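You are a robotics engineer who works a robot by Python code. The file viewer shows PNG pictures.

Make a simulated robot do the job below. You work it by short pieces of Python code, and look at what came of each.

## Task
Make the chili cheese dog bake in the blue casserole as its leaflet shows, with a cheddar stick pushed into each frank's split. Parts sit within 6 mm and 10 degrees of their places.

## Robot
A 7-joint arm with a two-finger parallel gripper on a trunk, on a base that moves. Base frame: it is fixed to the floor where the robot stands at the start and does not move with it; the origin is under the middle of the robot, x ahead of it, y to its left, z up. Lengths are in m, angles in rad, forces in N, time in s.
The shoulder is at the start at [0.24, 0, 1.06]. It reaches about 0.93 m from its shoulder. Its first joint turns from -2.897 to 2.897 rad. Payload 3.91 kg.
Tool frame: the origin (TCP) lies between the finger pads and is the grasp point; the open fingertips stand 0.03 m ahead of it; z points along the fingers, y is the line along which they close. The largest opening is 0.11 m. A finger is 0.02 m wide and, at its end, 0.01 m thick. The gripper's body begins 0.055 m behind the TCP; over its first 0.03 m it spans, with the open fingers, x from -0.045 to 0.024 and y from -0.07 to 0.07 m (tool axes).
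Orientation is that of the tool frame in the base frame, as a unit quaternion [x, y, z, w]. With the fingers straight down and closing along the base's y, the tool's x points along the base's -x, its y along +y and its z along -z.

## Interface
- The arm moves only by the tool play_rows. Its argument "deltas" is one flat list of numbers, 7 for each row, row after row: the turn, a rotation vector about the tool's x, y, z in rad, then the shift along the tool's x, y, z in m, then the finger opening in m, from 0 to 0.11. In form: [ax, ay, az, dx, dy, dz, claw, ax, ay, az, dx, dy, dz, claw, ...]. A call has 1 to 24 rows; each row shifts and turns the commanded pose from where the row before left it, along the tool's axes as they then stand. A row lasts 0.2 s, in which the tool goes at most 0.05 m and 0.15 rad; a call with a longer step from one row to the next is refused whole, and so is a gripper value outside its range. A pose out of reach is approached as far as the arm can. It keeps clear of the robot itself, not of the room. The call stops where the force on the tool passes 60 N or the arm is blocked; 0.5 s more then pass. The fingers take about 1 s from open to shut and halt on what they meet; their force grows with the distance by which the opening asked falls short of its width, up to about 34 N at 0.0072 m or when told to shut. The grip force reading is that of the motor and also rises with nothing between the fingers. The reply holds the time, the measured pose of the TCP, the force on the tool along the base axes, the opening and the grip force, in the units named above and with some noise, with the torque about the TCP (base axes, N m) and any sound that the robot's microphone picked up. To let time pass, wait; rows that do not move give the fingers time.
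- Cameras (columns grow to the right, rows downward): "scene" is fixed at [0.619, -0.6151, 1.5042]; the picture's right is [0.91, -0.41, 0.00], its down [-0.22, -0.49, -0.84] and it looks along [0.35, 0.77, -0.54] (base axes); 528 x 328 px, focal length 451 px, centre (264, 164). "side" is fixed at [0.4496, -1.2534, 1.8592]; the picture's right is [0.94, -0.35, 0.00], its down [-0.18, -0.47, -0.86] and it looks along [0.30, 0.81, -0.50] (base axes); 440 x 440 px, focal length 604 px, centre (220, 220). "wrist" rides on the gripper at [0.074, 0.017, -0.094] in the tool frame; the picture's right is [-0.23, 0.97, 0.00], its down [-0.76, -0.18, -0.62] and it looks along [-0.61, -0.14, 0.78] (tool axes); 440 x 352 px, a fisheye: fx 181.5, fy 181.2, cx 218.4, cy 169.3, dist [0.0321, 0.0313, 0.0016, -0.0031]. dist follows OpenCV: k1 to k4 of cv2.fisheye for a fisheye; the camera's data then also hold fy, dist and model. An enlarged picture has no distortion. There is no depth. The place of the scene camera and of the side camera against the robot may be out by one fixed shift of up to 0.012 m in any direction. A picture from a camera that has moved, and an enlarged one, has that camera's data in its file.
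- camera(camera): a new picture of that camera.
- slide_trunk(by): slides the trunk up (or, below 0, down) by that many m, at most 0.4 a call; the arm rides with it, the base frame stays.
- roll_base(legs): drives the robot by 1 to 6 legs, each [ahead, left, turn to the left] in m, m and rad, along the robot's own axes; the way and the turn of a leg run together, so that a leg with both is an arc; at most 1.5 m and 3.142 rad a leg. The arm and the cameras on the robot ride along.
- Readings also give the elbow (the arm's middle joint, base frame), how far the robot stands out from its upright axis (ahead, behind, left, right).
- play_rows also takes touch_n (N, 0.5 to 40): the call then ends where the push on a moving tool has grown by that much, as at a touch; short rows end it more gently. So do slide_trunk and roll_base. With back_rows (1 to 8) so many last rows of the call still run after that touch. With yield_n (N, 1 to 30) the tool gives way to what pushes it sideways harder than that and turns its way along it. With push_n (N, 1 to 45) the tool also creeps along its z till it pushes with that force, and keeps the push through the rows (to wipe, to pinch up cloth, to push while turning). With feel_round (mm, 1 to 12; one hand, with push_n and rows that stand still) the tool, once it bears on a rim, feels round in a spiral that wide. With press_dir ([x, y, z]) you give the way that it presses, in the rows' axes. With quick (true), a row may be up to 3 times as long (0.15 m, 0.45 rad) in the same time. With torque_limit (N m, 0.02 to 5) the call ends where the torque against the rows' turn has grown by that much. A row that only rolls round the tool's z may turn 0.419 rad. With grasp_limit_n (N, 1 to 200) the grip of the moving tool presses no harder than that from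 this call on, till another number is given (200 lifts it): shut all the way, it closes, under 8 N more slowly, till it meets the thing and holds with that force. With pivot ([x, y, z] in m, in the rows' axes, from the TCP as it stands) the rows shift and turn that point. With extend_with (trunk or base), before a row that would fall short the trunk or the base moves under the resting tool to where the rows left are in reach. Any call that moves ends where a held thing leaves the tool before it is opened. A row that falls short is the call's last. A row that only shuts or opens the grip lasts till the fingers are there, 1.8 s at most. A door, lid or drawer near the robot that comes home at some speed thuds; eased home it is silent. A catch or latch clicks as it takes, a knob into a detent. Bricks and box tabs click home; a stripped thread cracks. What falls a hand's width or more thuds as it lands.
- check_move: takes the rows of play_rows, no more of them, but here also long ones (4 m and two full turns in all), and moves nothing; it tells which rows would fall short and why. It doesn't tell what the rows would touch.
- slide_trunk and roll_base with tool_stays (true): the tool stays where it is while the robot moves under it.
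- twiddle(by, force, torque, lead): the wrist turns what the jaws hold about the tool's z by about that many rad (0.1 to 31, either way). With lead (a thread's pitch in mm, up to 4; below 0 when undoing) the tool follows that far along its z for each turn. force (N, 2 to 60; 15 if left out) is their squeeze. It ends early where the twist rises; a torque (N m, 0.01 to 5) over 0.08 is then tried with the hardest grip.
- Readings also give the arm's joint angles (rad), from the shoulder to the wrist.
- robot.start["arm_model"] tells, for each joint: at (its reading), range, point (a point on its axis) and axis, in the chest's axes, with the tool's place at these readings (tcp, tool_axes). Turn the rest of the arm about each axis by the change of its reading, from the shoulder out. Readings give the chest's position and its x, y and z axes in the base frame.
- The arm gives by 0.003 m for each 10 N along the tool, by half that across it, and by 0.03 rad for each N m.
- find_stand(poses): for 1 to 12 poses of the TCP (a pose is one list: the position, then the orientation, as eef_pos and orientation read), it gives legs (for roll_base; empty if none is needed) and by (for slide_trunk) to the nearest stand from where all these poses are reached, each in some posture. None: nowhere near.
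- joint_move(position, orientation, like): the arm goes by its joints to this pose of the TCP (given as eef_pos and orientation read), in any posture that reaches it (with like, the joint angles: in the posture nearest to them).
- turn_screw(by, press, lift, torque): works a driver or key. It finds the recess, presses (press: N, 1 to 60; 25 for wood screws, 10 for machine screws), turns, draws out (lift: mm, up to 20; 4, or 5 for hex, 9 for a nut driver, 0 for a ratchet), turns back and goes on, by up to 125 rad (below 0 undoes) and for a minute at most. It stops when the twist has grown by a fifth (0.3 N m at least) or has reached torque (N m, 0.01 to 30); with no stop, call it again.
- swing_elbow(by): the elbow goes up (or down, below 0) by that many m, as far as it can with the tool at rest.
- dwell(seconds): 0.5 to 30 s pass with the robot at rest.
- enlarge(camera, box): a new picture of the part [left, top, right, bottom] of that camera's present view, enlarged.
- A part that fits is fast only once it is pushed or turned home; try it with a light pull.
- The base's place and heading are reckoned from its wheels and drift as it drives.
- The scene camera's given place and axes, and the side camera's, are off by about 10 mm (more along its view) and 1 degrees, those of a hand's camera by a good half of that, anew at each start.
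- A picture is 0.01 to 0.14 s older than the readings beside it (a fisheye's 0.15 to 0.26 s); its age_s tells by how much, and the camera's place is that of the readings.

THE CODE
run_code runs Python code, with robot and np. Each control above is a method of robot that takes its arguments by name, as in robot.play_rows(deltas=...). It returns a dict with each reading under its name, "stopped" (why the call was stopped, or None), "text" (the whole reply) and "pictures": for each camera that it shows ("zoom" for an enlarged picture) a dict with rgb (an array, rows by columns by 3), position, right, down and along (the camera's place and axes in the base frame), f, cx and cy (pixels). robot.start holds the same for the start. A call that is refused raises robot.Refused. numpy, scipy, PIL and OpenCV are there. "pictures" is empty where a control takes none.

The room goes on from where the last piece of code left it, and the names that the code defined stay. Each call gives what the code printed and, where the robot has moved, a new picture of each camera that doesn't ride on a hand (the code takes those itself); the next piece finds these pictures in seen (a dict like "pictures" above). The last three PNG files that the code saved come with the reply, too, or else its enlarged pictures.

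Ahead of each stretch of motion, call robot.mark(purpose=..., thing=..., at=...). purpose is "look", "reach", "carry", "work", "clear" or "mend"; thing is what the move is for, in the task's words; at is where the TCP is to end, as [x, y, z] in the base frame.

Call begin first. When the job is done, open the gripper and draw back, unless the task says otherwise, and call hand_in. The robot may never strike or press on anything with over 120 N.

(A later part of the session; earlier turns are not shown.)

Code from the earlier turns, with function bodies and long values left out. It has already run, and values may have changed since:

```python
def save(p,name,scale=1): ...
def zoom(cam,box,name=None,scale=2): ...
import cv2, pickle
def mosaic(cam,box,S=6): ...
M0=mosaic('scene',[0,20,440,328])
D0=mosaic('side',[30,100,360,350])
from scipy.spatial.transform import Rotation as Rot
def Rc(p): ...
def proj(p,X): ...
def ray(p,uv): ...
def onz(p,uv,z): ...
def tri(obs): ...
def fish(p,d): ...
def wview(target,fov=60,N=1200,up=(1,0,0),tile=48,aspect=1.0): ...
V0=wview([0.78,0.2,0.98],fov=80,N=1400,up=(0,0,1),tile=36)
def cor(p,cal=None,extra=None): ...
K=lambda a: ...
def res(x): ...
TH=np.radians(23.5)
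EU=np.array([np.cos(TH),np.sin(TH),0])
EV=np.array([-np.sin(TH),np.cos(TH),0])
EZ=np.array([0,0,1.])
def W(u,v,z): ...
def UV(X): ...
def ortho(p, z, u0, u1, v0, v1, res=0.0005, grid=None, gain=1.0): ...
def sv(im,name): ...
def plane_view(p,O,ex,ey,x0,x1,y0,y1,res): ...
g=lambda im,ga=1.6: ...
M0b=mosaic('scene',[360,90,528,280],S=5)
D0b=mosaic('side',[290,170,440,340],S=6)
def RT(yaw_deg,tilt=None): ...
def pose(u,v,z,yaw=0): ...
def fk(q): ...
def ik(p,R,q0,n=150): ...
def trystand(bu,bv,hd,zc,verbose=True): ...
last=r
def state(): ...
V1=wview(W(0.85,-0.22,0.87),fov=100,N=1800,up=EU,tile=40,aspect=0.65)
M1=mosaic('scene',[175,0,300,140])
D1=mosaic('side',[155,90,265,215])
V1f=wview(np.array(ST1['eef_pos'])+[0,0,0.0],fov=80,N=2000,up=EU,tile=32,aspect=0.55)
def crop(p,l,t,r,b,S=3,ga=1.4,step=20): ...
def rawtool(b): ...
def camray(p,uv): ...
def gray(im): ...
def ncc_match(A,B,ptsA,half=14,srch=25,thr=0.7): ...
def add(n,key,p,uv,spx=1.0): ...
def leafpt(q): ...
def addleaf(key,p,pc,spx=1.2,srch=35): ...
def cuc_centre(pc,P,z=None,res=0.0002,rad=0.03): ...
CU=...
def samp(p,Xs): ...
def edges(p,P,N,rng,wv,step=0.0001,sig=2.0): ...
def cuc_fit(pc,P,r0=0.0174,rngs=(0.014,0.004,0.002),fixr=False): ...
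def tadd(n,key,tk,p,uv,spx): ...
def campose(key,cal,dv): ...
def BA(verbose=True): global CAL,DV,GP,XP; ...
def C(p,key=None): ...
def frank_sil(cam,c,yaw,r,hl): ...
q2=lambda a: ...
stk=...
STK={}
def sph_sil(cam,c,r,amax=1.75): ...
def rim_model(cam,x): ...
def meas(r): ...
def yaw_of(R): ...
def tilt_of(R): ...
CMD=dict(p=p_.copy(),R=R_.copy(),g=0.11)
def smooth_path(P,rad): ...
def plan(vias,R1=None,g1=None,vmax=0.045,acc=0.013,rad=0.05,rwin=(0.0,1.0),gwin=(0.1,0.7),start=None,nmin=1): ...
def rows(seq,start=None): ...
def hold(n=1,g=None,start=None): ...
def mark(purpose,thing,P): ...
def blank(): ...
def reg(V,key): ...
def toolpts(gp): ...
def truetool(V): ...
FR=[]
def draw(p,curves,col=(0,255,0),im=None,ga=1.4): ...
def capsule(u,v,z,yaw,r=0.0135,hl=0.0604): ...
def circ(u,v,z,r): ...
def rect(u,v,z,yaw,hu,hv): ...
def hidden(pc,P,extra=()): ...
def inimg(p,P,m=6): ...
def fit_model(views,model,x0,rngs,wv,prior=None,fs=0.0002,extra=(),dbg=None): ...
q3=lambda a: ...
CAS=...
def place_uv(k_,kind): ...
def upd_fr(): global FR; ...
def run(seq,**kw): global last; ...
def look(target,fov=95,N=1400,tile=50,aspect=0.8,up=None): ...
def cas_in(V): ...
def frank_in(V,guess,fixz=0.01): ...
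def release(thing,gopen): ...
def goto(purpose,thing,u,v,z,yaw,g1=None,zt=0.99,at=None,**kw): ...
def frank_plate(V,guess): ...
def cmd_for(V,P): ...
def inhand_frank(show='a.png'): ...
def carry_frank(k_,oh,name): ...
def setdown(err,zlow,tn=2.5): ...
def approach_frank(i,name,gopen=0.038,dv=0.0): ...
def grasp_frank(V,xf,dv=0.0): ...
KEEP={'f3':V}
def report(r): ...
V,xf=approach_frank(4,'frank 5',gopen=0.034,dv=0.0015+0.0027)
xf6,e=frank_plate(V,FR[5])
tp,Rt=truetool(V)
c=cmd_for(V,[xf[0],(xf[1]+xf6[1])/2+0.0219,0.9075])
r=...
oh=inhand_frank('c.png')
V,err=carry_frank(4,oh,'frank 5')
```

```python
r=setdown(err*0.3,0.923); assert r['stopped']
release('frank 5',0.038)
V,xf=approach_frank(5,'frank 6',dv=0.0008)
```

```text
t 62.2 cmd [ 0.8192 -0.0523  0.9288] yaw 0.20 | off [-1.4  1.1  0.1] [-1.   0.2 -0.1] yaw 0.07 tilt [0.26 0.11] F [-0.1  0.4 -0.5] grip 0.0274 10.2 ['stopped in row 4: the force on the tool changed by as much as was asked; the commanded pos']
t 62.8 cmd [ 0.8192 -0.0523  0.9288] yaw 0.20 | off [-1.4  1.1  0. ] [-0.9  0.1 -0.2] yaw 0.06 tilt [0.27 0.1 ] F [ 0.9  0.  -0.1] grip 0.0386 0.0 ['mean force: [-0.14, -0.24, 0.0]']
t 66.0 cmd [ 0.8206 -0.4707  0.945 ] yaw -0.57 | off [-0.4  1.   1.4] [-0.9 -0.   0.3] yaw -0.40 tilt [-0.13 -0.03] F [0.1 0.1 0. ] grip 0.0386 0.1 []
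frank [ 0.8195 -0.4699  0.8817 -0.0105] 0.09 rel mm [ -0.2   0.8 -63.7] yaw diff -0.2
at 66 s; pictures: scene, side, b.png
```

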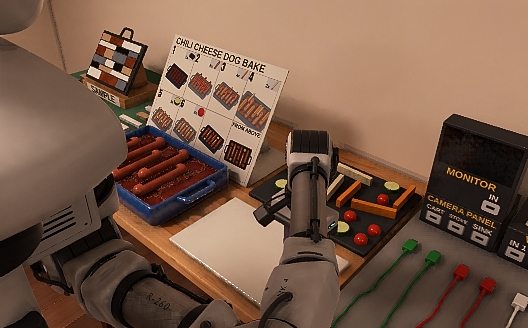

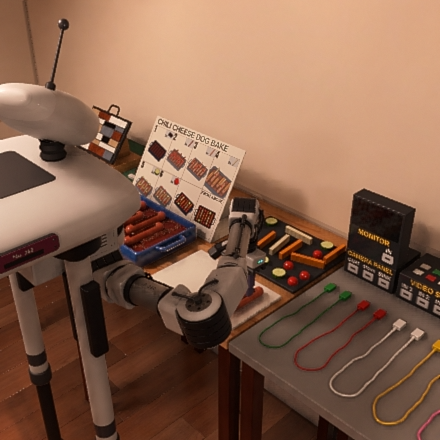

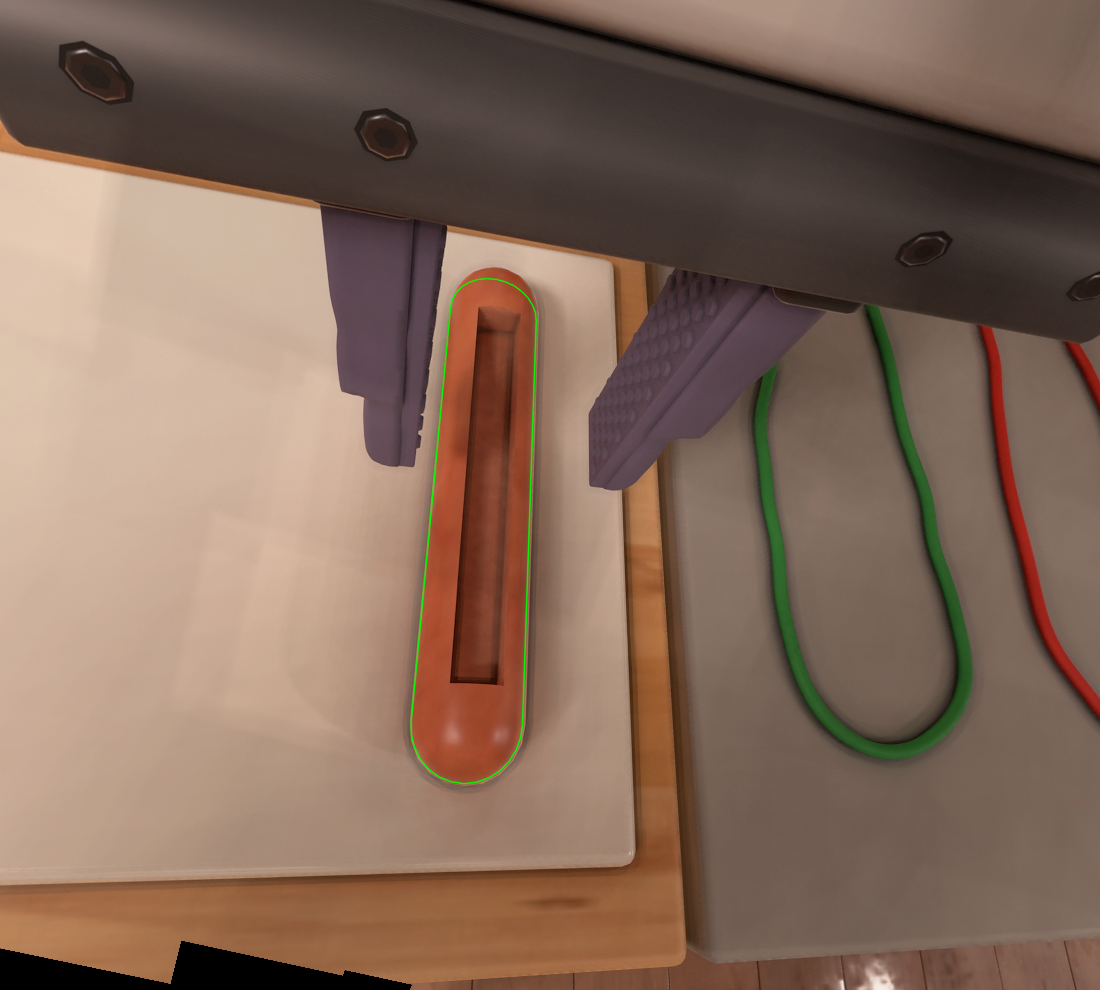

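```python
oh=grasp_frank(V,xf,dv=-0.0004)
assert 0.025<last['grip_width']<0.029
V,err=carry_frank(5,oh,'frank 6'); KEEP['f6']=V
```

```text
t 68.7 cmd [ 0.8204 -0.4703  0.9072] yaw -0.57 | off [-1.6  0.8  0.7] [-0.5  0.9  0.1] yaw -0.33 tilt [-0.2   0.02] F [ 0.1  0.3 -0.2] grip 0.0273 10.6 []
in hand: offset mm [  0.    0.5 -23.8] yaw diff -0.07 res 0.08
t 72.0 cmd [ 0.8678 -0.1009  0.937 ] yaw 0.20 | off [-1.7  0.2  1.4] [-0.7  0.7  0.1] yaw 0.10 tilt [0.2 0.1] F [-0.3 -0.4 -0.9] grip 0.0273 10.0 []
cas [-0.1 -0.2  5.1  0.2] 0.11 inhand [  0.2   0.7 -22.2] 0.05 yaw -0.05 err mm [-0.1 -0.4]
at 72 s; pictures: scene, side, c.png, a.png
```

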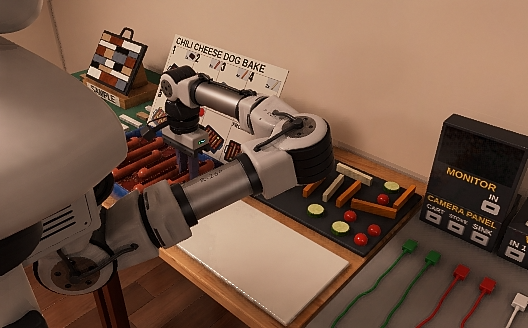

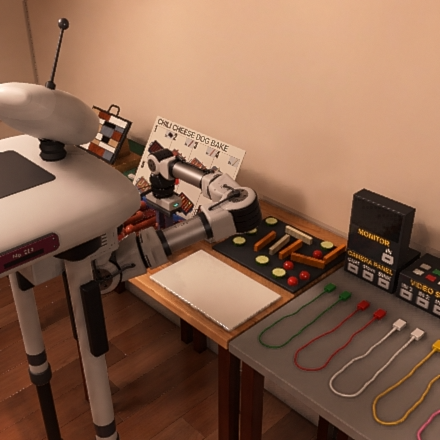

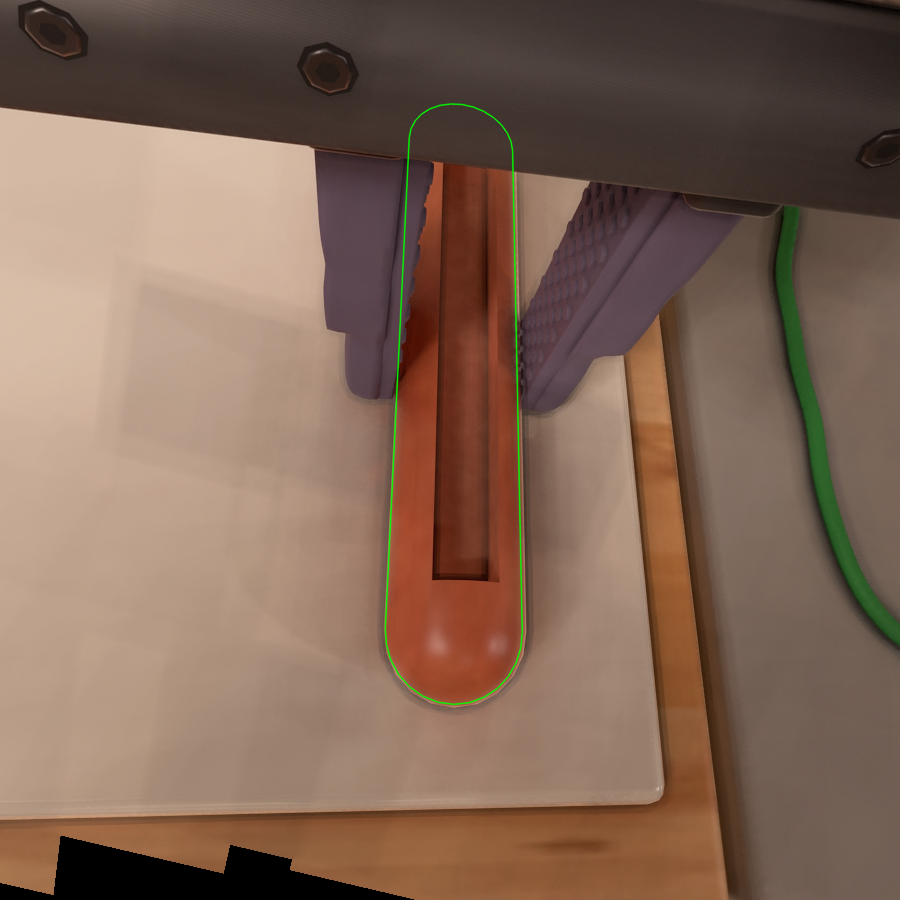

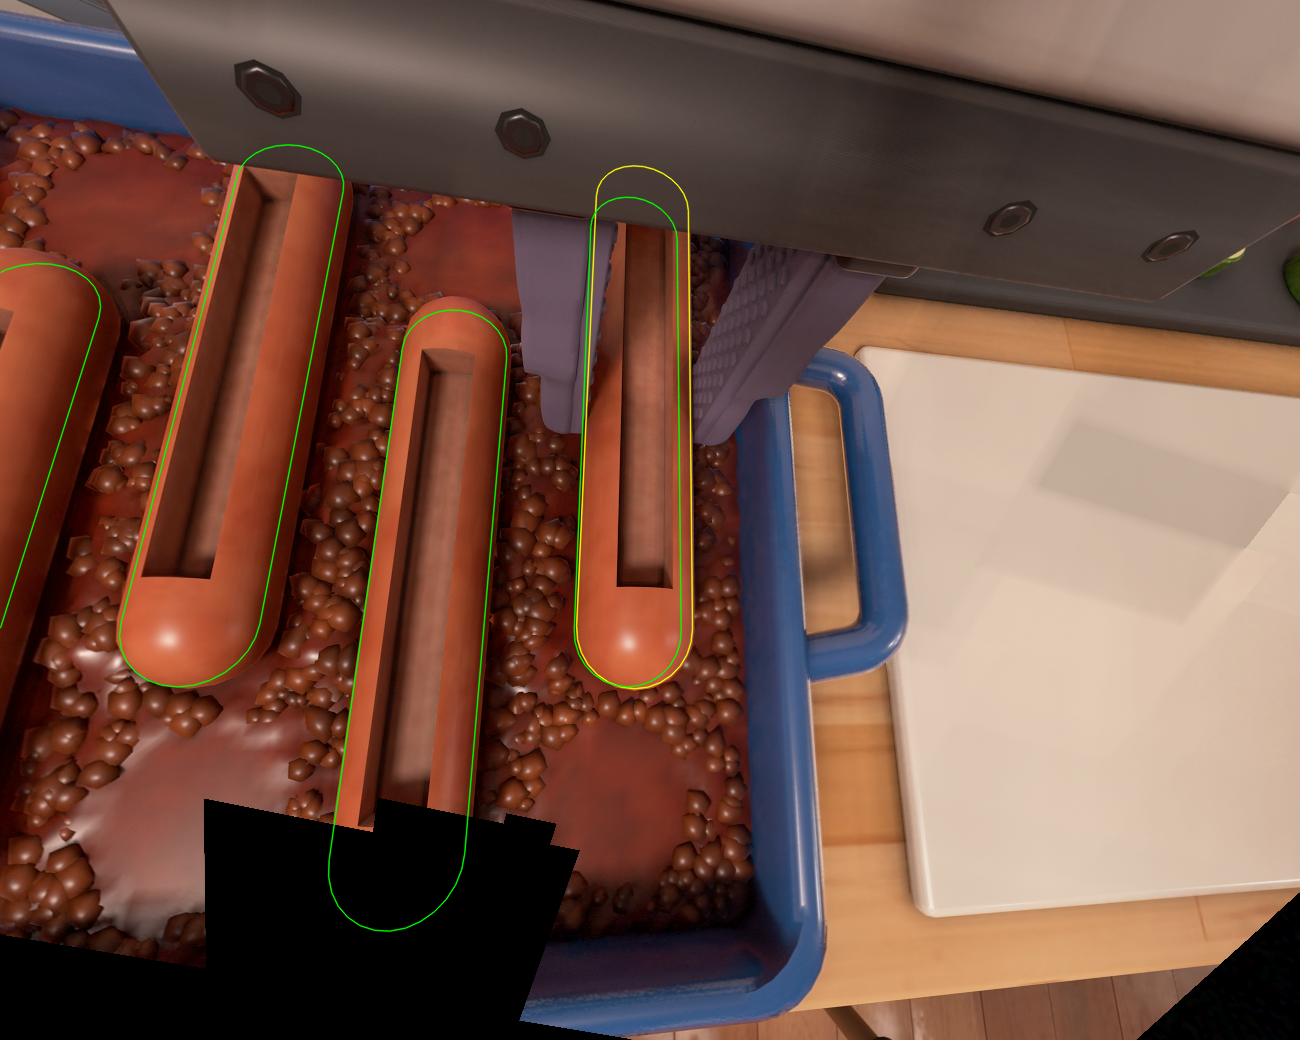

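```python
r=setdown(err,0.923); assert r['stopped']
release('frank 6',0.038)
pc=C(KEEP['f6'])
top=UV(onz(pc,[(422,350),(474,353)],0.9160)); print(top)
for uv in [(431,373),(472,375)]:
    d=ray(pc,uv); t=(top[:,0].mean()-pc['position']@EU)/(d@EU); print(UV(pc['position']+t*d))
# near-end floor of lane 3 (side view of the wall)
print(UV(onz(pc,[(141,576),(210,578)],0.9160)))
m=C(M0); ZB=np.mean([XP[n][2] for n in CU]); print('cuc top',ZB)
for a,b in [((444,530),(819,499)),((393,596),(790,528)),((441,613),(818,528)),((684,584),(933,478)),((836,734),(1008,511))]:
    P,e=tri([(m,q2(a)),(C(V1f),b)]); print(UV(P),np.round(e[0],5))
def stick_model(cam,x,L=0.0995,w=0.0102,h=0.02):
    # top-face outline plus the silhouette; x=u,v,ztop,yaw
    a=np.array([np.cos(TH+x[3]),np.sin(TH+x[3]),0]); b=np.cross(EZ,a); c=W(x[0],x[1],x[2]); P=[];N=[]
    for ax,nr,hh,ll,n in [(a,b,w/2,L/2,22),(a,-b,w/2,L/2,22),(b,a,L/2,w/2,6),(b,-a,L/2,w/2,6)]:
        for s_ in np.linspace(-ll+.0015,ll-.0015,n):
            q=c+nr*hh+ax*s_
            if (cam-q)@nr>0: q=q-h*EZ
            P.append(q); N.append(nr)
    return np.array(P),np.array(N)
for n,cs in stk.items():
    P=UV(onz(m,q2(cs),0.8915)); dd=P[2:].mean(0)-P[:2].mean(0); x0=np.r_[P.mean(0),np.arctan2(dd[1],dd[0])]
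    x,e=fit_model([m,C(D0)],lambda cam,x:stick_model(cam,x[:4],*x[4:]),np.r_[x0,0.0995,0.0102,0.02],(0.002,0.001),(-1,0,0),prior=lambda x:[3*(x[2]-0.8915)]); STK[n]=np.r_[x[:3],np.degrees(x[3])]; print(n,x0,x,round(np.degrees(x[3]),2),round(e*1e3,3))
```

```text
t 73.5 cmd [ 0.8678 -0.1006  0.9276] yaw 0.20 | off [-1.7  0.8  0. ] [-1.9  1.3 -0. ] yaw -0.04 tilt [0.13 0.02] F [0.5 0.2 0.4] grip 0.0273 9.9 ['stopped in row 4: the force on the tool changed by as much as was asked; the commanded pos']
t 74.0 cmd [ 0.8678 -0.1006  0.9276] yaw 0.20 | off [-1.7  0.8 -0.1] [-1.9  1.3 -0. ] yaw -0.04 tilt [0.13 0.03] F [0.3 0.9 0.2] grip 0.0386 0.1 ['mean force: [0.42, 0.14, 0.38]']
[[ 0.872  -0.0457  0.916 ]
 [ 0.8726 -0.0578  0.916 ]]
[ 0.8723 -0.0455  0.9045]
[ 0.8723 -0.0561  0.9056]
[[ 0.8145  0.0013  0.916 ]
 [ 0.8146 -0.0111  0.916 ]]
cuc top 0.8825617639254665
[ 1.0301 -0.3262  0.8924] 0.00034
[ 1.03   -0.3155  0.8713] 8e-05
[ 1.0308 -0.3267  0.8724] 8e-05
[ 1.048  -0.3706  0.8922] 0.00013
[ 1.0518 -0.4054  0.8722] 0.0001
O1 [ 1.0797 -0.3131  0.8915  0.1515] [ 1.0797 -0.3133  0.8915  0.1517  0.0999  0.011   0.0196] 8.69 0.073
W1 [ 1.0968 -0.3562  0.8915  0.1793] [ 1.0969 -0.3564  0.8915  0.179   0.0998  0.011   0.0198] 10.26 0.056
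O2 [ 1.1017 -0.3965  0.8915  0.0627] [ 1.1023 -0.3964  0.8915  0.0628  0.0991  0.0105  0.0206] 3.6 0.063
O3 [ 1.091  -0.4687  0.8915 -1.2401] [ 1.0914 -0.4686  0.8915 -1.2469  0.1     0.0102  0.0203] -71.44 0.111
O4 [ 1.1743 -0.5018  0.8915  0.0404] [ 1.1754 -0.5014  0.8915  0.0392  0.0984  0.0103  0.0211] 2.25 0.086
W2 [ 1.1804 -0.3611  0.8915 -1.583 ] [ 1.1813 -0.3604  0.8905 -1.5872  0.0992  0.0106  0.0199] -90.94 0.075
at 74 s; pictures: scene, side
```

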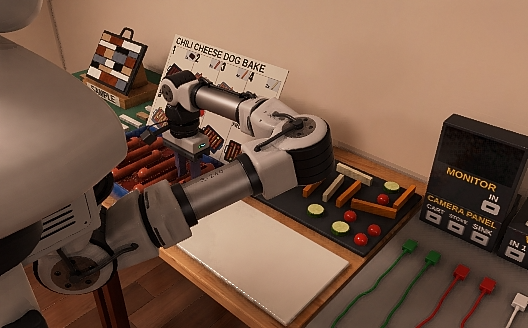

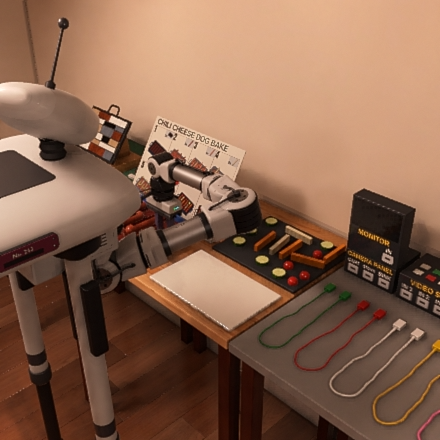

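```python
m=C(M0b); d=C(D0b)
for n,a,b in [('topFL',(420,159),(381,146)),('topBL',(469,117),(443,110)),('botFL',(297,645),(324,602)),('mid',(333,508),(342,466))]:
    P,e=tri([(m,a),(d,b)]); print(n,UV(P),np.round(e,4))
for n,a,b in [('lTL',K((916,74)),(765,94)),('lTR',K((1506,262)),(1295,306)),('lTRb',K((1510,264)),(1299,308)),('lBR',K((1286,873)),(1084,858)),('foot',K((1537,720)),(1338,730))]:
    P,e=tri([(C(M0),a),(C(D0),b)]); print(n,UV(P),np.round(e,4))
print('table back',UV(onz(m,(200,415),0.863)))
def boxlines(lo,hi):
    c=np.array([[x,y,z] for x in(lo[0],hi[0]) for y in (lo[1],hi[1]) for z in (lo[2],hi[2])])
    return [c[[i,j]] for i in range(8) for j in range(i+1,8) if bin(i^j).count('1')==1]
GB=[([-.024,-.055,-.076],[.024,.055,-.055]),([-.026,-.057,-.108],[.026,.057,-.076]),([-.046,-.02,-.125],[-.024,.02,-.07]),([.058,-.002,-.128],[.1,.042,-.085]),([-.04,-.04,-.16],[.04,.04,-.108])]
ims=[]
for p,rawb in [(M1,V1['raw']),(D1,V1['raw']),(M0,V0['raw']),(D0,V0['raw'])]:
    tp,Rt=truetool(dict(raw=rawb,key='w1' if rawb is V1['raw'] else 'w0'))
    im=draw(C(p),[l@Rt.T+tp for b_ in GB for l in boxlines(*b_)])
    if p is M0: im=im[0:1400,0:500]
    if p is D0: im=im[150:990,0:450]
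    ims.append(cv2.resize(im,None,fx=840/im.shape[0],fy=840/im.shape[0]))
sv(np.hstack(ims[:2]),'a.png'); sv(np.hstack(ims[2:]),'b.png')
```

```text
topFL [ 1.1537 -0.5538  1.1068] [0.0002 0.0002]
topBL [ 1.2018 -0.5533  1.1076] [0. 0.]
botFL [ 1.1552 -0.5532  0.8591] [0.0004 0.0004]
mid [ 1.1541 -0.5541  0.9373] [0.0001 0.0001]
lTL [1.1178 0.2333 1.1249] [0.0002 0.0002]
lTR [ 1.125  -0.1811  1.123 ] [0.0001 0.0001]
lTRb [ 1.127  -0.182   1.1216] [0.0002 0.0002]
lBR [ 0.977  -0.1813  0.8599] [0.0001 0.0001]
foot [ 1.1669 -0.1813  0.8591] [0.0003 0.0003]
table back [ 1.2922 -0.4323  0.863 ]
at 74 s; pictures: a.png, b.png
```

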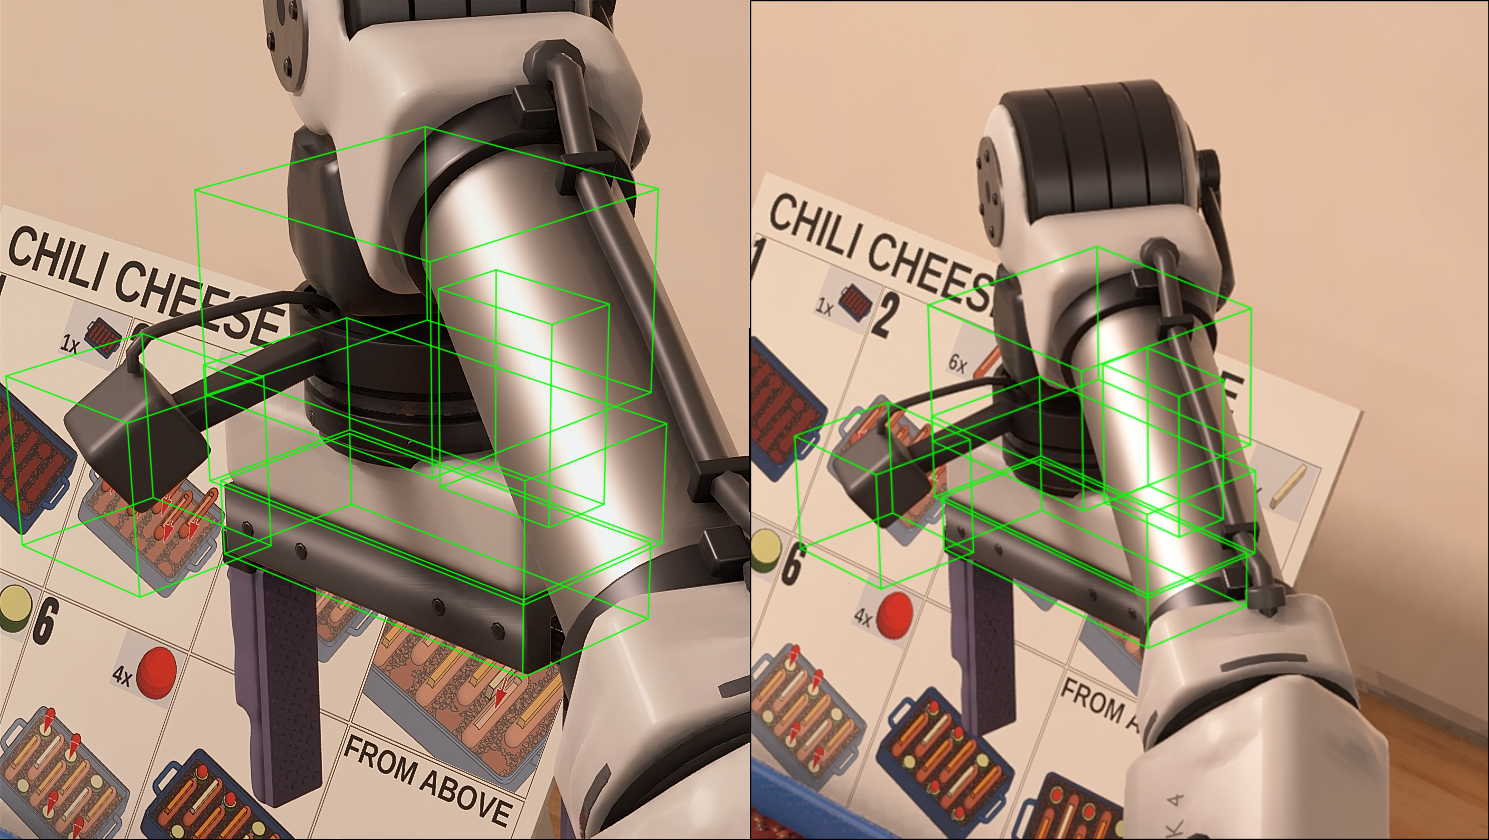

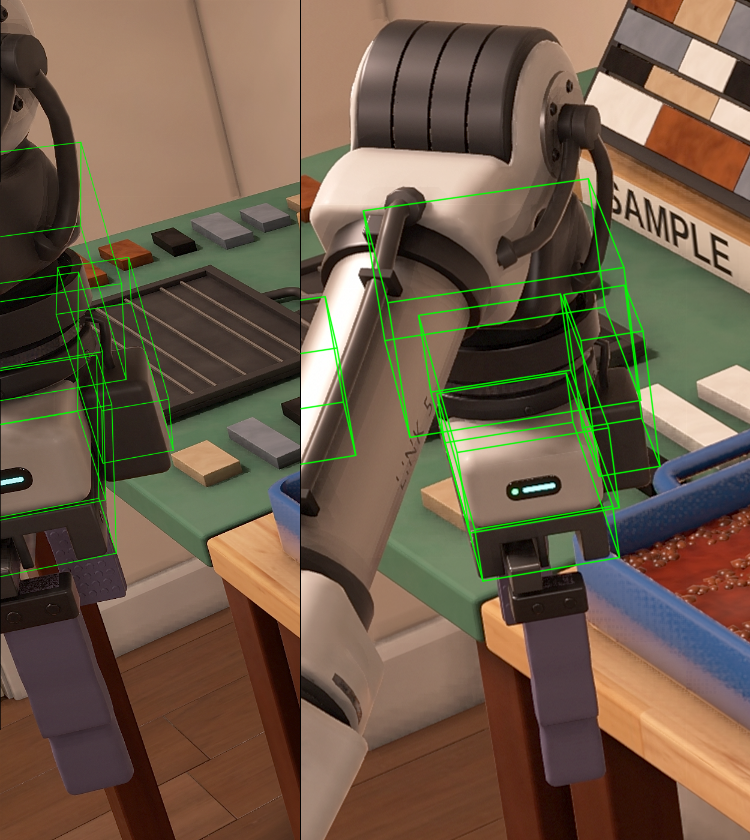

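```python
def boxpts(lo,hi,st=0.01):
    ax=[np.linspace(l,h,max(2,int((h-l)/st)+2)) for l,h in zip(lo,hi)]; return np.stack(np.meshgrid(*ax),-1).reshape(-1,3)
_t=np.linspace(0,2*np.pi,24)
HP=np.vstack([boxpts(*b_) for b_ in GB[:4]]+[np.c_[r_*np.cos(_t),r_*np.sin(_t),np.full(24,z_)] for z_,r_ in [(-.11,.04),(-.13,.042),(-.15,.05),(-.17,.058),(-.19,.062),(-.21,.062),(-.23,.06),(-.25,.04)]])
def dbox(P,lo,hi): return np.linalg.norm(np.maximum(0,np.maximum(np.array(lo)-P,P-np.array(hi))),axis=1)
def clear(seq,held=None):
    out={'leaf':9,'mon':9,'wall':9}; st=CMD
    for q0,q in zip([st]+seq[:-1],seq):
      for f_ in (0.5,1):
        gw=max(q['g'],0.011)/2
        pts=[HP,boxpts([-.011,gw,-.055],[.011,gw+.015,.03]),boxpts([-.011,-gw-.015,-.055],[.011,-gw,.03])]+([boxpts(*held)] if held else [])
        P=UV(np.vstack(pts)@q['R'].T+q0['p']+f_*(q['p']-q0['p']))
        e=np.array([1.125-0.975,1.123-0.86]); L=np.linalg.norm(e); e/=L; rel=np.c_[P[:,0]-0.975,P[:,2]-0.86]
        Q=np.c_[rel@e,P[:,1],rel@[e[1],-e[0]]]
        out['leaf']=min(out['leaf'],dbox(Q,[0,-0.182,-0.003],[L,0.234,0.004]).min())
        out['mon']=min(out['mon'],dbox(P,[1.154,-0.75,0.86],[1.203,-0.553,1.108]).min(),dbox(P,[1.154,-0.75,0.86],[1.29,-0.553,0.938]).min())
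        out['wall']=min(out['wall'],1.29-P[:,0].max())
    return {k_:round(float(v_)*1e3) for k_,v_ in out.items()}
CORNER=(0.90,-0.30)
def route(u,v,z,zt,via=True):
    p0=UV(CMD['p']); return [W(p0[0],p0[1],zt)]+([W(CORNER[0],CORNER[1],zt)] if via else [])+[W(u,v,zt),W(u,v,z)]
s_=STK['O1']
for CORNER in [(0.90,-0.30),(0.94,-0.27),(0.96,-0.26)]:
    seq=plan(route(s_[0],s_[1]-0.001,0.945,0.985),RT(s_[3]),0.026,rad=[0.04,0.1,0.035],rwin=(0.1,0.92),gwin=(0.2,0.7)); print(CORNER,len(seq),clear(seq))
```

```text
(0.9, -0.3) 13 {'leaf': 71, 'mon': 190, 'wall': 148}
(0.94, -0.27) 12 {'leaf': 64, 'mon': 190, 'wall': 148}
(0.96, -0.26) 12 {'leaf': 57, 'mon': 190, 'wall': 148}
at 74 s; pictures: none, as the robot has not moved
```

```python
CORNER=(0.96,-0.26)
def travel(purpose,thing,u,v,z,R,g1=None,zt=0.985,at=None,held=None,minclear=12,vias=None,settle=0,**kw):
    kw.setdefault('rad',[0.04,0.1,0.035]); kw.setdefault('rwin',(0.1,0.92)); kw.setdefault('gwin',(0.2,0.7))
    seq=plan(vias or route(u,v,z,zt),R,g1,**kw); seq+=hold(settle,None,seq[-1]); cl=clear(seq,held); print(len(seq),'rows',cl); assert min(cl.values())>=minclear
    ck=robot.check_move(deltas=rows(seq))['text']; assert 'every row is in reach' in ck,ck
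    mark(purpose,thing,W(u,v,z) if at is None else at); return run(seq)
def stick_in(V,g0,fixdim=True,wv=(-1,0,0)):
    return fit_model([C(V)],lambda cam,x:stick_model(cam,x[:4],0.0997,0.0108,0.02),g0,(0.004,0.002,0.001),wv,prior=lambda x:[0.05*(x[2]-g0[2])])
def stick_lines(x,h=0.02): return [rect(x[0],x[1],x[2],x[3],0.04985,0.0054),rect(x[0],x[1],x[2]-h,x[3],0.04985,0.0054)]
def approach_stick(n,name,yaw=None,gopen=0.026,**kw):
    s_=STK[n]; yaw=s_[3] if yaw is None else yaw
    travel('reach',name,s_[0]+0.0007,s_[1]-0.001,0.942,RT(yaw),gopen,at=W(s_[0],s_[1],0.915),**kw)
    return see_stick(n,yaw)
def see_stick(n,yaw):
    s_=STK[n]; up=np.cos(np.radians(yaw))*EU+np.sin(np.radians(yaw))*EV
    V=look(W(s_[0],s_[1],0.885)-0.01*up,fov=70,N=1100,aspect=1.0,tile=44,up=up); x,e=stick_in(V,np.r_[s_[:3],np.radians(yaw)]); tp,Rt=truetool(V)
    print('stick',x,round(e*1e3,3),'rel mm',np.round(1e3*(x[:3]-UV(tp)),1),'yaw diff',round(np.degrees(x[3])-yaw_of(Rt),2)); sv(draw(C(V),stick_lines(x)),'b.png'); return V,x
V,xs=approach_stick('O1','orange cheddar stick 1')
a=mosaic('scene',[105,120,240,230],S=6); save(a,'a.png')
```

```text
12 rows {'leaf': 57, 'mon': 190, 'wall': 148}
t 77.3 cmd [ 1.0804 -0.3143  0.942 ] yaw 8.69 | off [-1.5  0.4  0.2] [-1.   0.6 -1.5] yaw 8.47 tilt [0.03 0.24] F [ 0.2 -0.7 -0.3] grip 0.0263 0.1 []
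stick [ 1.079  -0.3135  0.8913  0.1537] 0.016 rel mm [ -0.4   0.2 -49.2] yaw diff 0.34
at 77 s; pictures: scene, side, b.png, a.png
```

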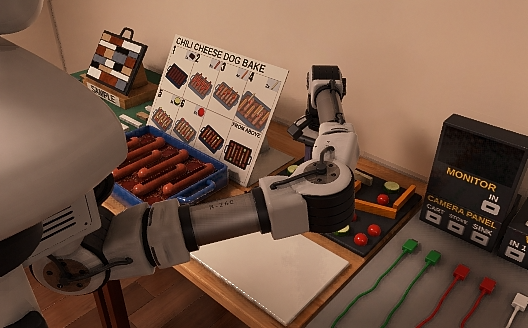

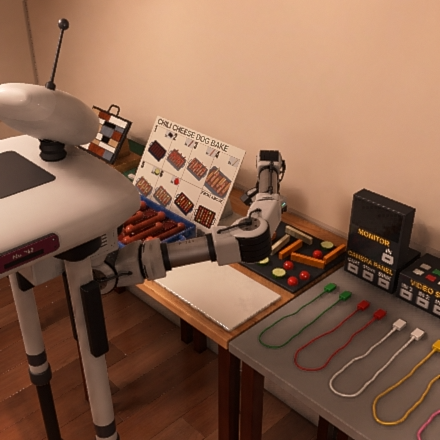

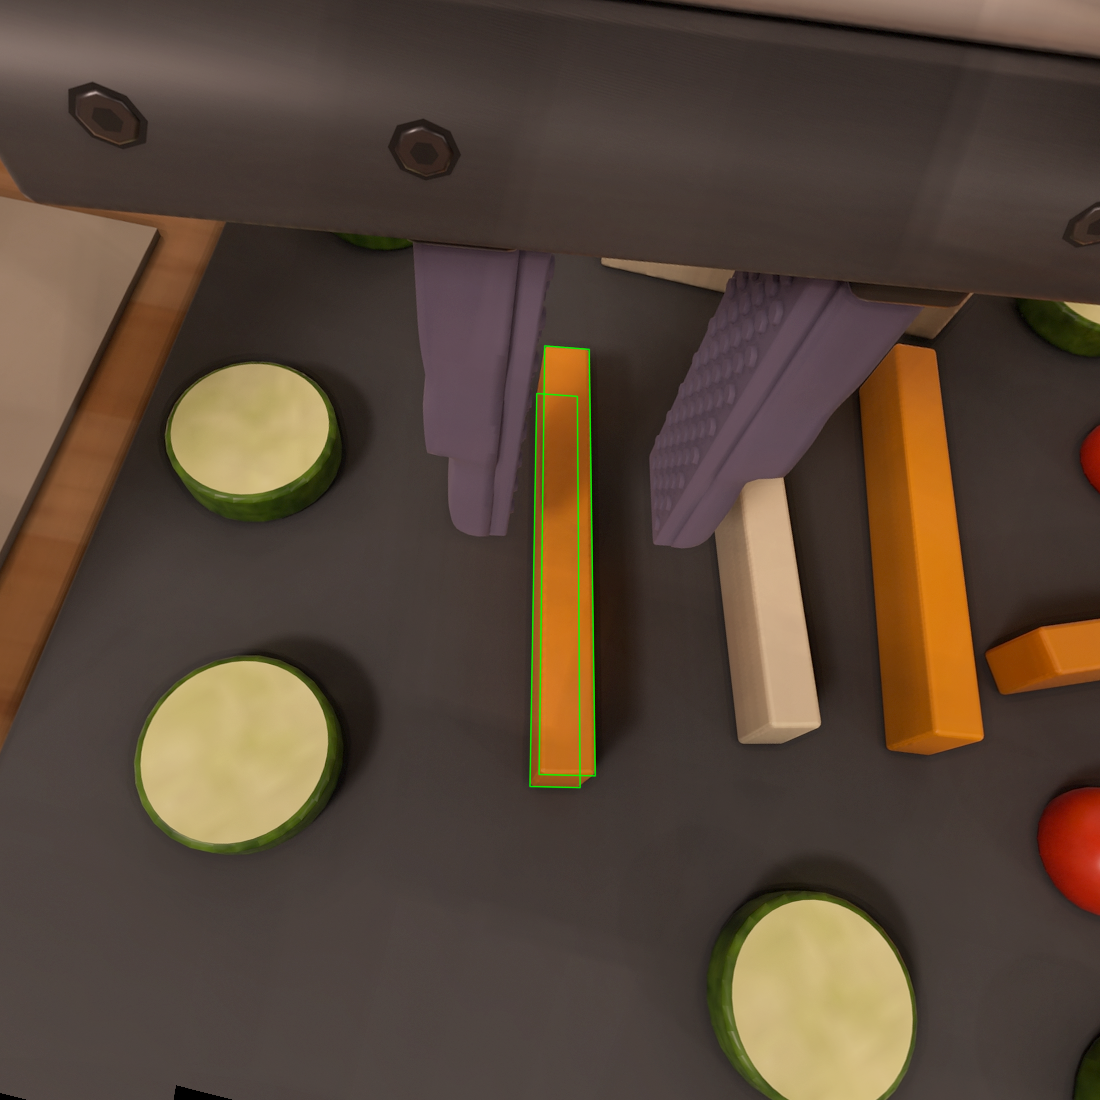

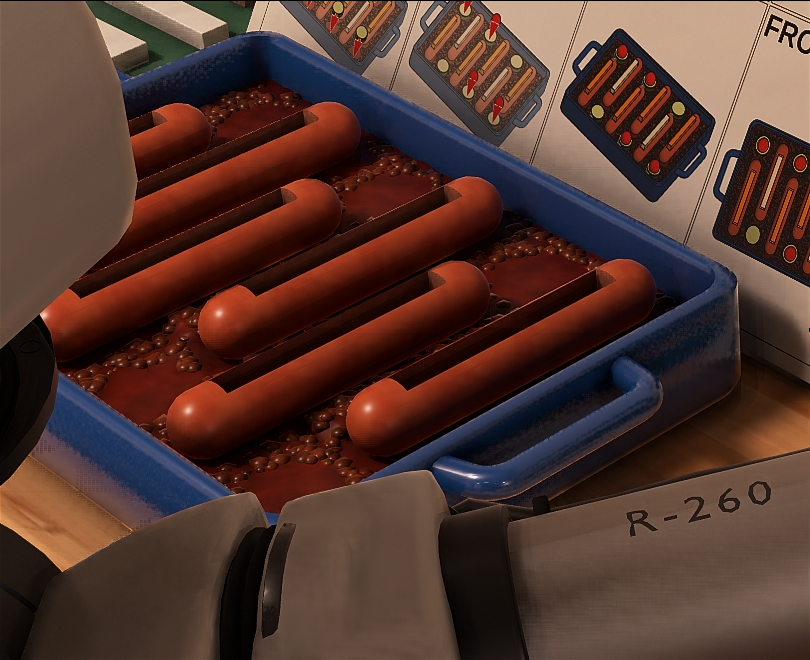

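```python
def tool_stick_model(V):
    """stick posed in the tool frame: x=(dx,dy,ztop,yaw,pitch)"""
    tp,Rt=truetool(V)
    def mdl(cam,x,L=0.0997,w=0.0108,h=0.02):
        Rs=Rt@Rot.from_rotvec([0,x[4],x[3]]).as_matrix(); c=tp+Rt@np.array([x[0],x[1],x[2]]); a,b,dn=Rs.T; P=[];N=[]
        for ax,nr,hh,ll,n in [(a,b,w/2,L/2,26),(a,-b,w/2,L/2,26),(b,a,L/2,w/2,8),(b,-a,L/2,w/2,8)]:
            for s_ in np.linspace(-ll+.0015,ll-.0015,n):
                q=c+nr*hh+ax*s_
                if (cam-q)@nr>0: q=q+h*dn
                P.append(q); N.append(nr)
        return np.array(P),np.array(N)
    def corners(x,L=0.0997,w=0.0108,h=0.02):
        Rs=Rt@Rot.from_rotvec([0,x[4],x[3]]).as_matrix(); c=tp+Rt@np.array([x[0],x[1],x[2]])
        return [l@Rs.T+c for l in boxlines([-L/2,-w/2,0],[L/2,w/2,h])]
    return mdl,corners
def inhand_stick(show='c.png',z0=0.023,x0=0.0):
    tp,Rt=meas(last); V=look(tp+Rt@np.array([0.015,0,0.03]),fov=55,N=1000,aspect=1.1,tile=40,up=-Rt[:,0]); mdl,cor_=tool_stick_model(V)
    x,e=fit_model([C(V)],mdl,[x0,0.0005,z0,0,0],(0.003,0.0015,0.001),(-1,0,0),prior=lambda x:[0.1*(x[2]-z0),0.02*x[4]])
    print('in hand mm',np.round(1e3*x[:3],2),'yaw,pitch deg',np.round(np.degrees(x[3:]),2),round(e*1e3,3)); sv(draw(C(V),cor_(x)),show); return x,V
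def grasp_stick(V,xs,dz=0.0228):
    tp,Rt=truetool(V); c=cmd_for(V,UV(W(xs[0],xs[1],xs[2]+dz)-0.0005*Rt[:,1]))
    Rn=Rot.from_rotvec([0,0,xs[3]-np.radians(yaw_of(Rt))]).as_matrix()@CMD['R']
    seq=plan([W(*c)],Rn,vmax=0.015,acc=0.008); seq+=hold(1,0.0,seq[-1]); run(seq,grasp_limit_n=18); return inhand_stick(z0=dz)
xh,Vh=grasp_stick(V,xs)
```

```text
t 80.0 cmd [ 1.0801 -0.3145  0.9156] yaw 9.03 | off [-1.2  0.8  0. ] [-1.1  0.7  0.6] yaw 8.96 tilt [-0.12  0.14] F [-0.9 -0.7  0. ] grip 0.0101 18.4 []
in hand mm [-0.29  0.06 24.21] yaw,pitch deg [-0.07 -0.02] 0.017
at 80 s; pictures: scene, side, c.png
```

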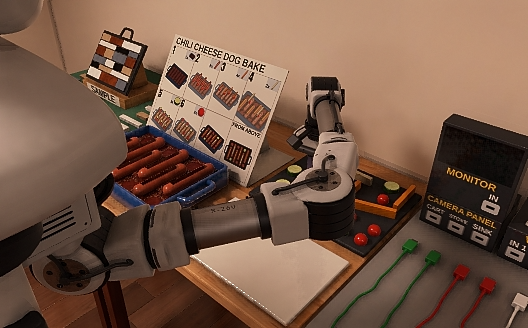

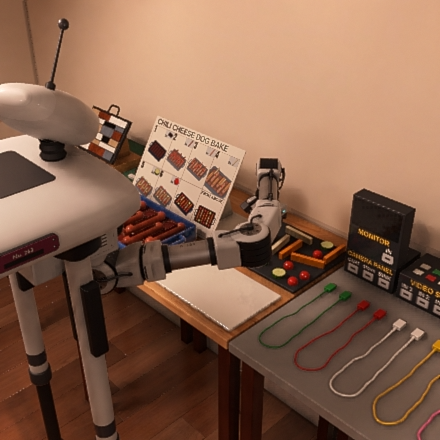

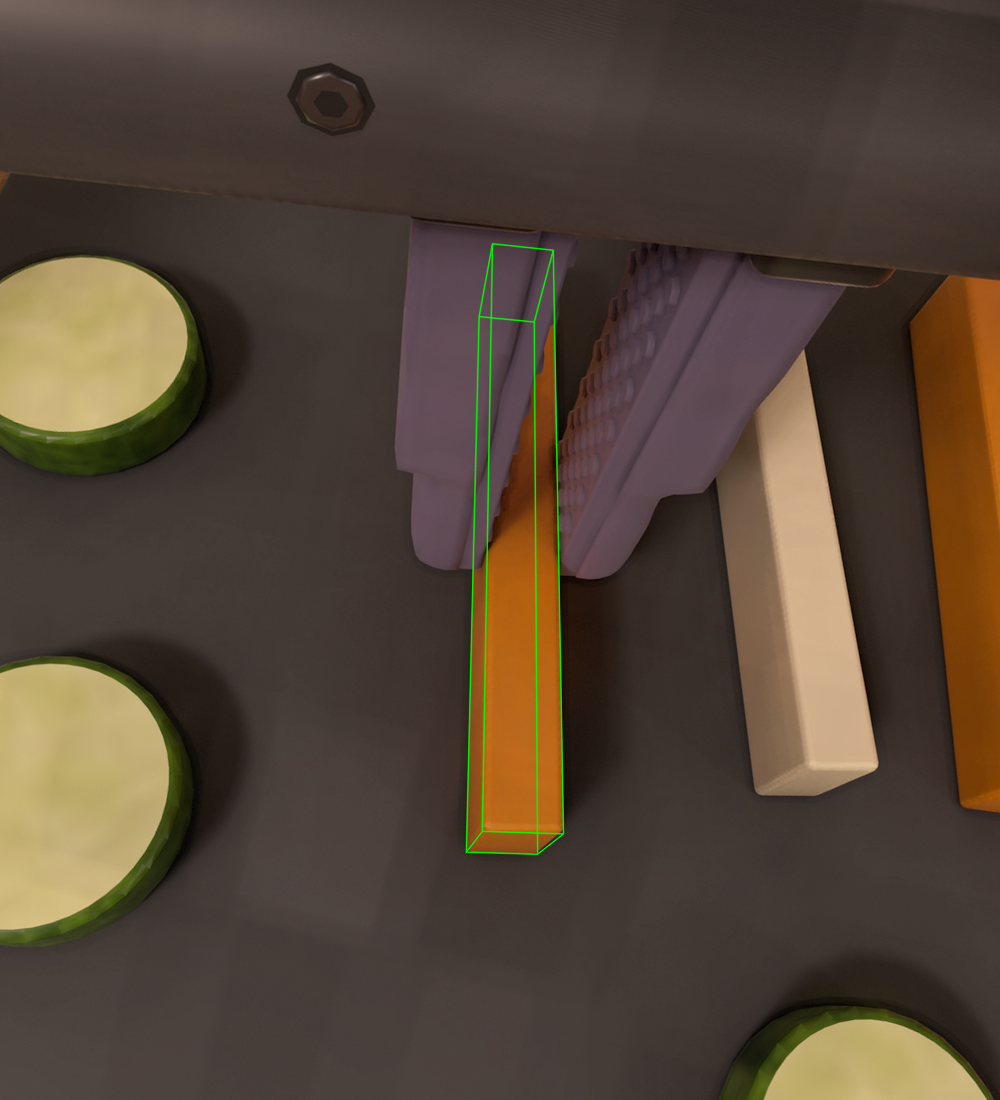

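```python
HELD=([-.05,-.006,.022],[.05,.006,.045])
def route_back(u,v,z,zt): return route(u,v,z,zt)
def carry_stick(k_,xh,name,**kw):
    t=place_uv(k_,'f')+[xh[0]+0.0007,-0.001]
    travel('carry',name,t[0],t[1],0.971,RT(np.degrees(CAS[2])),zt=1.0,at=W(t[0],t[1],0.949),held=HELD,settle=1,**kw)
    return see_slot(k_,xh)
def see_slot(k_,xh):
    tp,Rt=meas(last); V=look(tp+Rt@np.array([0.022,0,0.05]),fov=52,N=1100,aspect=1.15,tile=34,up=-Rt[:,0]); mdl,cor_=tool_stick_model(V)
    tp,Rt=truetool(V); pc=C(V); t=place_uv(k_,'f')
    ex_=[([xh[0]-.051,-.0065,xh[2]-.001],[xh[0]+.051,.0065,xh[2]+.021])]
    xf,e=fit_model([pc],lambda cam,x:frank_sil(cam,W(x[0],x[1],x[2]),x[3],0.0136,0.0606),np.r_[t,0.9035,CAS[2]],(0.004,0.002,0.001),(-1,0,0),prior=lambda x:[0.3*(x[2]-0.9035-(UV(tp)[2]-UV(CMD['p'])[2]))],extra=ex_)
    x,e2=fit_model([pc],mdl,xh,(0.0015,0.0008),(0,-1,0.8),prior=lambda x:[0.3*(x[2]-xh[2]),0.03*(x[4]-xh[4])])
    sb_=UV(tp+Rt@np.array([x[0],x[1],x[2]+0.02])); sy=yaw_of(Rt)-np.degrees(x[3])
    print('frank',xf,round(e*1e3,3),'stick',np.round(1e3*x[:3],2),np.round(np.degrees(x[3:]),2),round(e2*1e3,3))
    d=np.r_[xf[:2]-sb_[:2],np.degrees(xf[3])-sy]; print('move by mm',np.round(1e3*d[:2],2),'deg',round(d[2],2),'gap',round(1e3*(sb_[2]-xf[2]-0.0122),1))
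    im=draw(pc,[rect(xf[0],xf[1],xf[2]+0.0122,xf[3],0.0525,0.0062)],(0,255,255)); sv(draw(pc,cor_(x),im=im),'a.png'); sv(g(V['rgb'],1.4),'b.png')
    return V,d,xf
V,d,xf=carry_stick(0,xh,'orange cheddar stick 1')
```

```text
19 rows {'leaf': 32, 'mon': 188, 'wall': 148}
t 84.0 cmd [0.8187 0.1421 0.971 ] yaw 0.30 | off [0.4 1.6 0.2] [-0.5  0.8 -0.1] yaw 0.41 tilt [-0.12 -0.3 ] F [-0.1 -0.6  1.1] grip 0.0101 18.0 []
frank [0.8183 0.1423 0.9035 0.0101] 0.052 stick [-0.29  0.1  24.23] [-0.15 -0.02] 0.012
move by mm [-0.11 -0.46] deg 0.02 gap 11.0
at 84 s; pictures: scene, side, a.png, b.png
```

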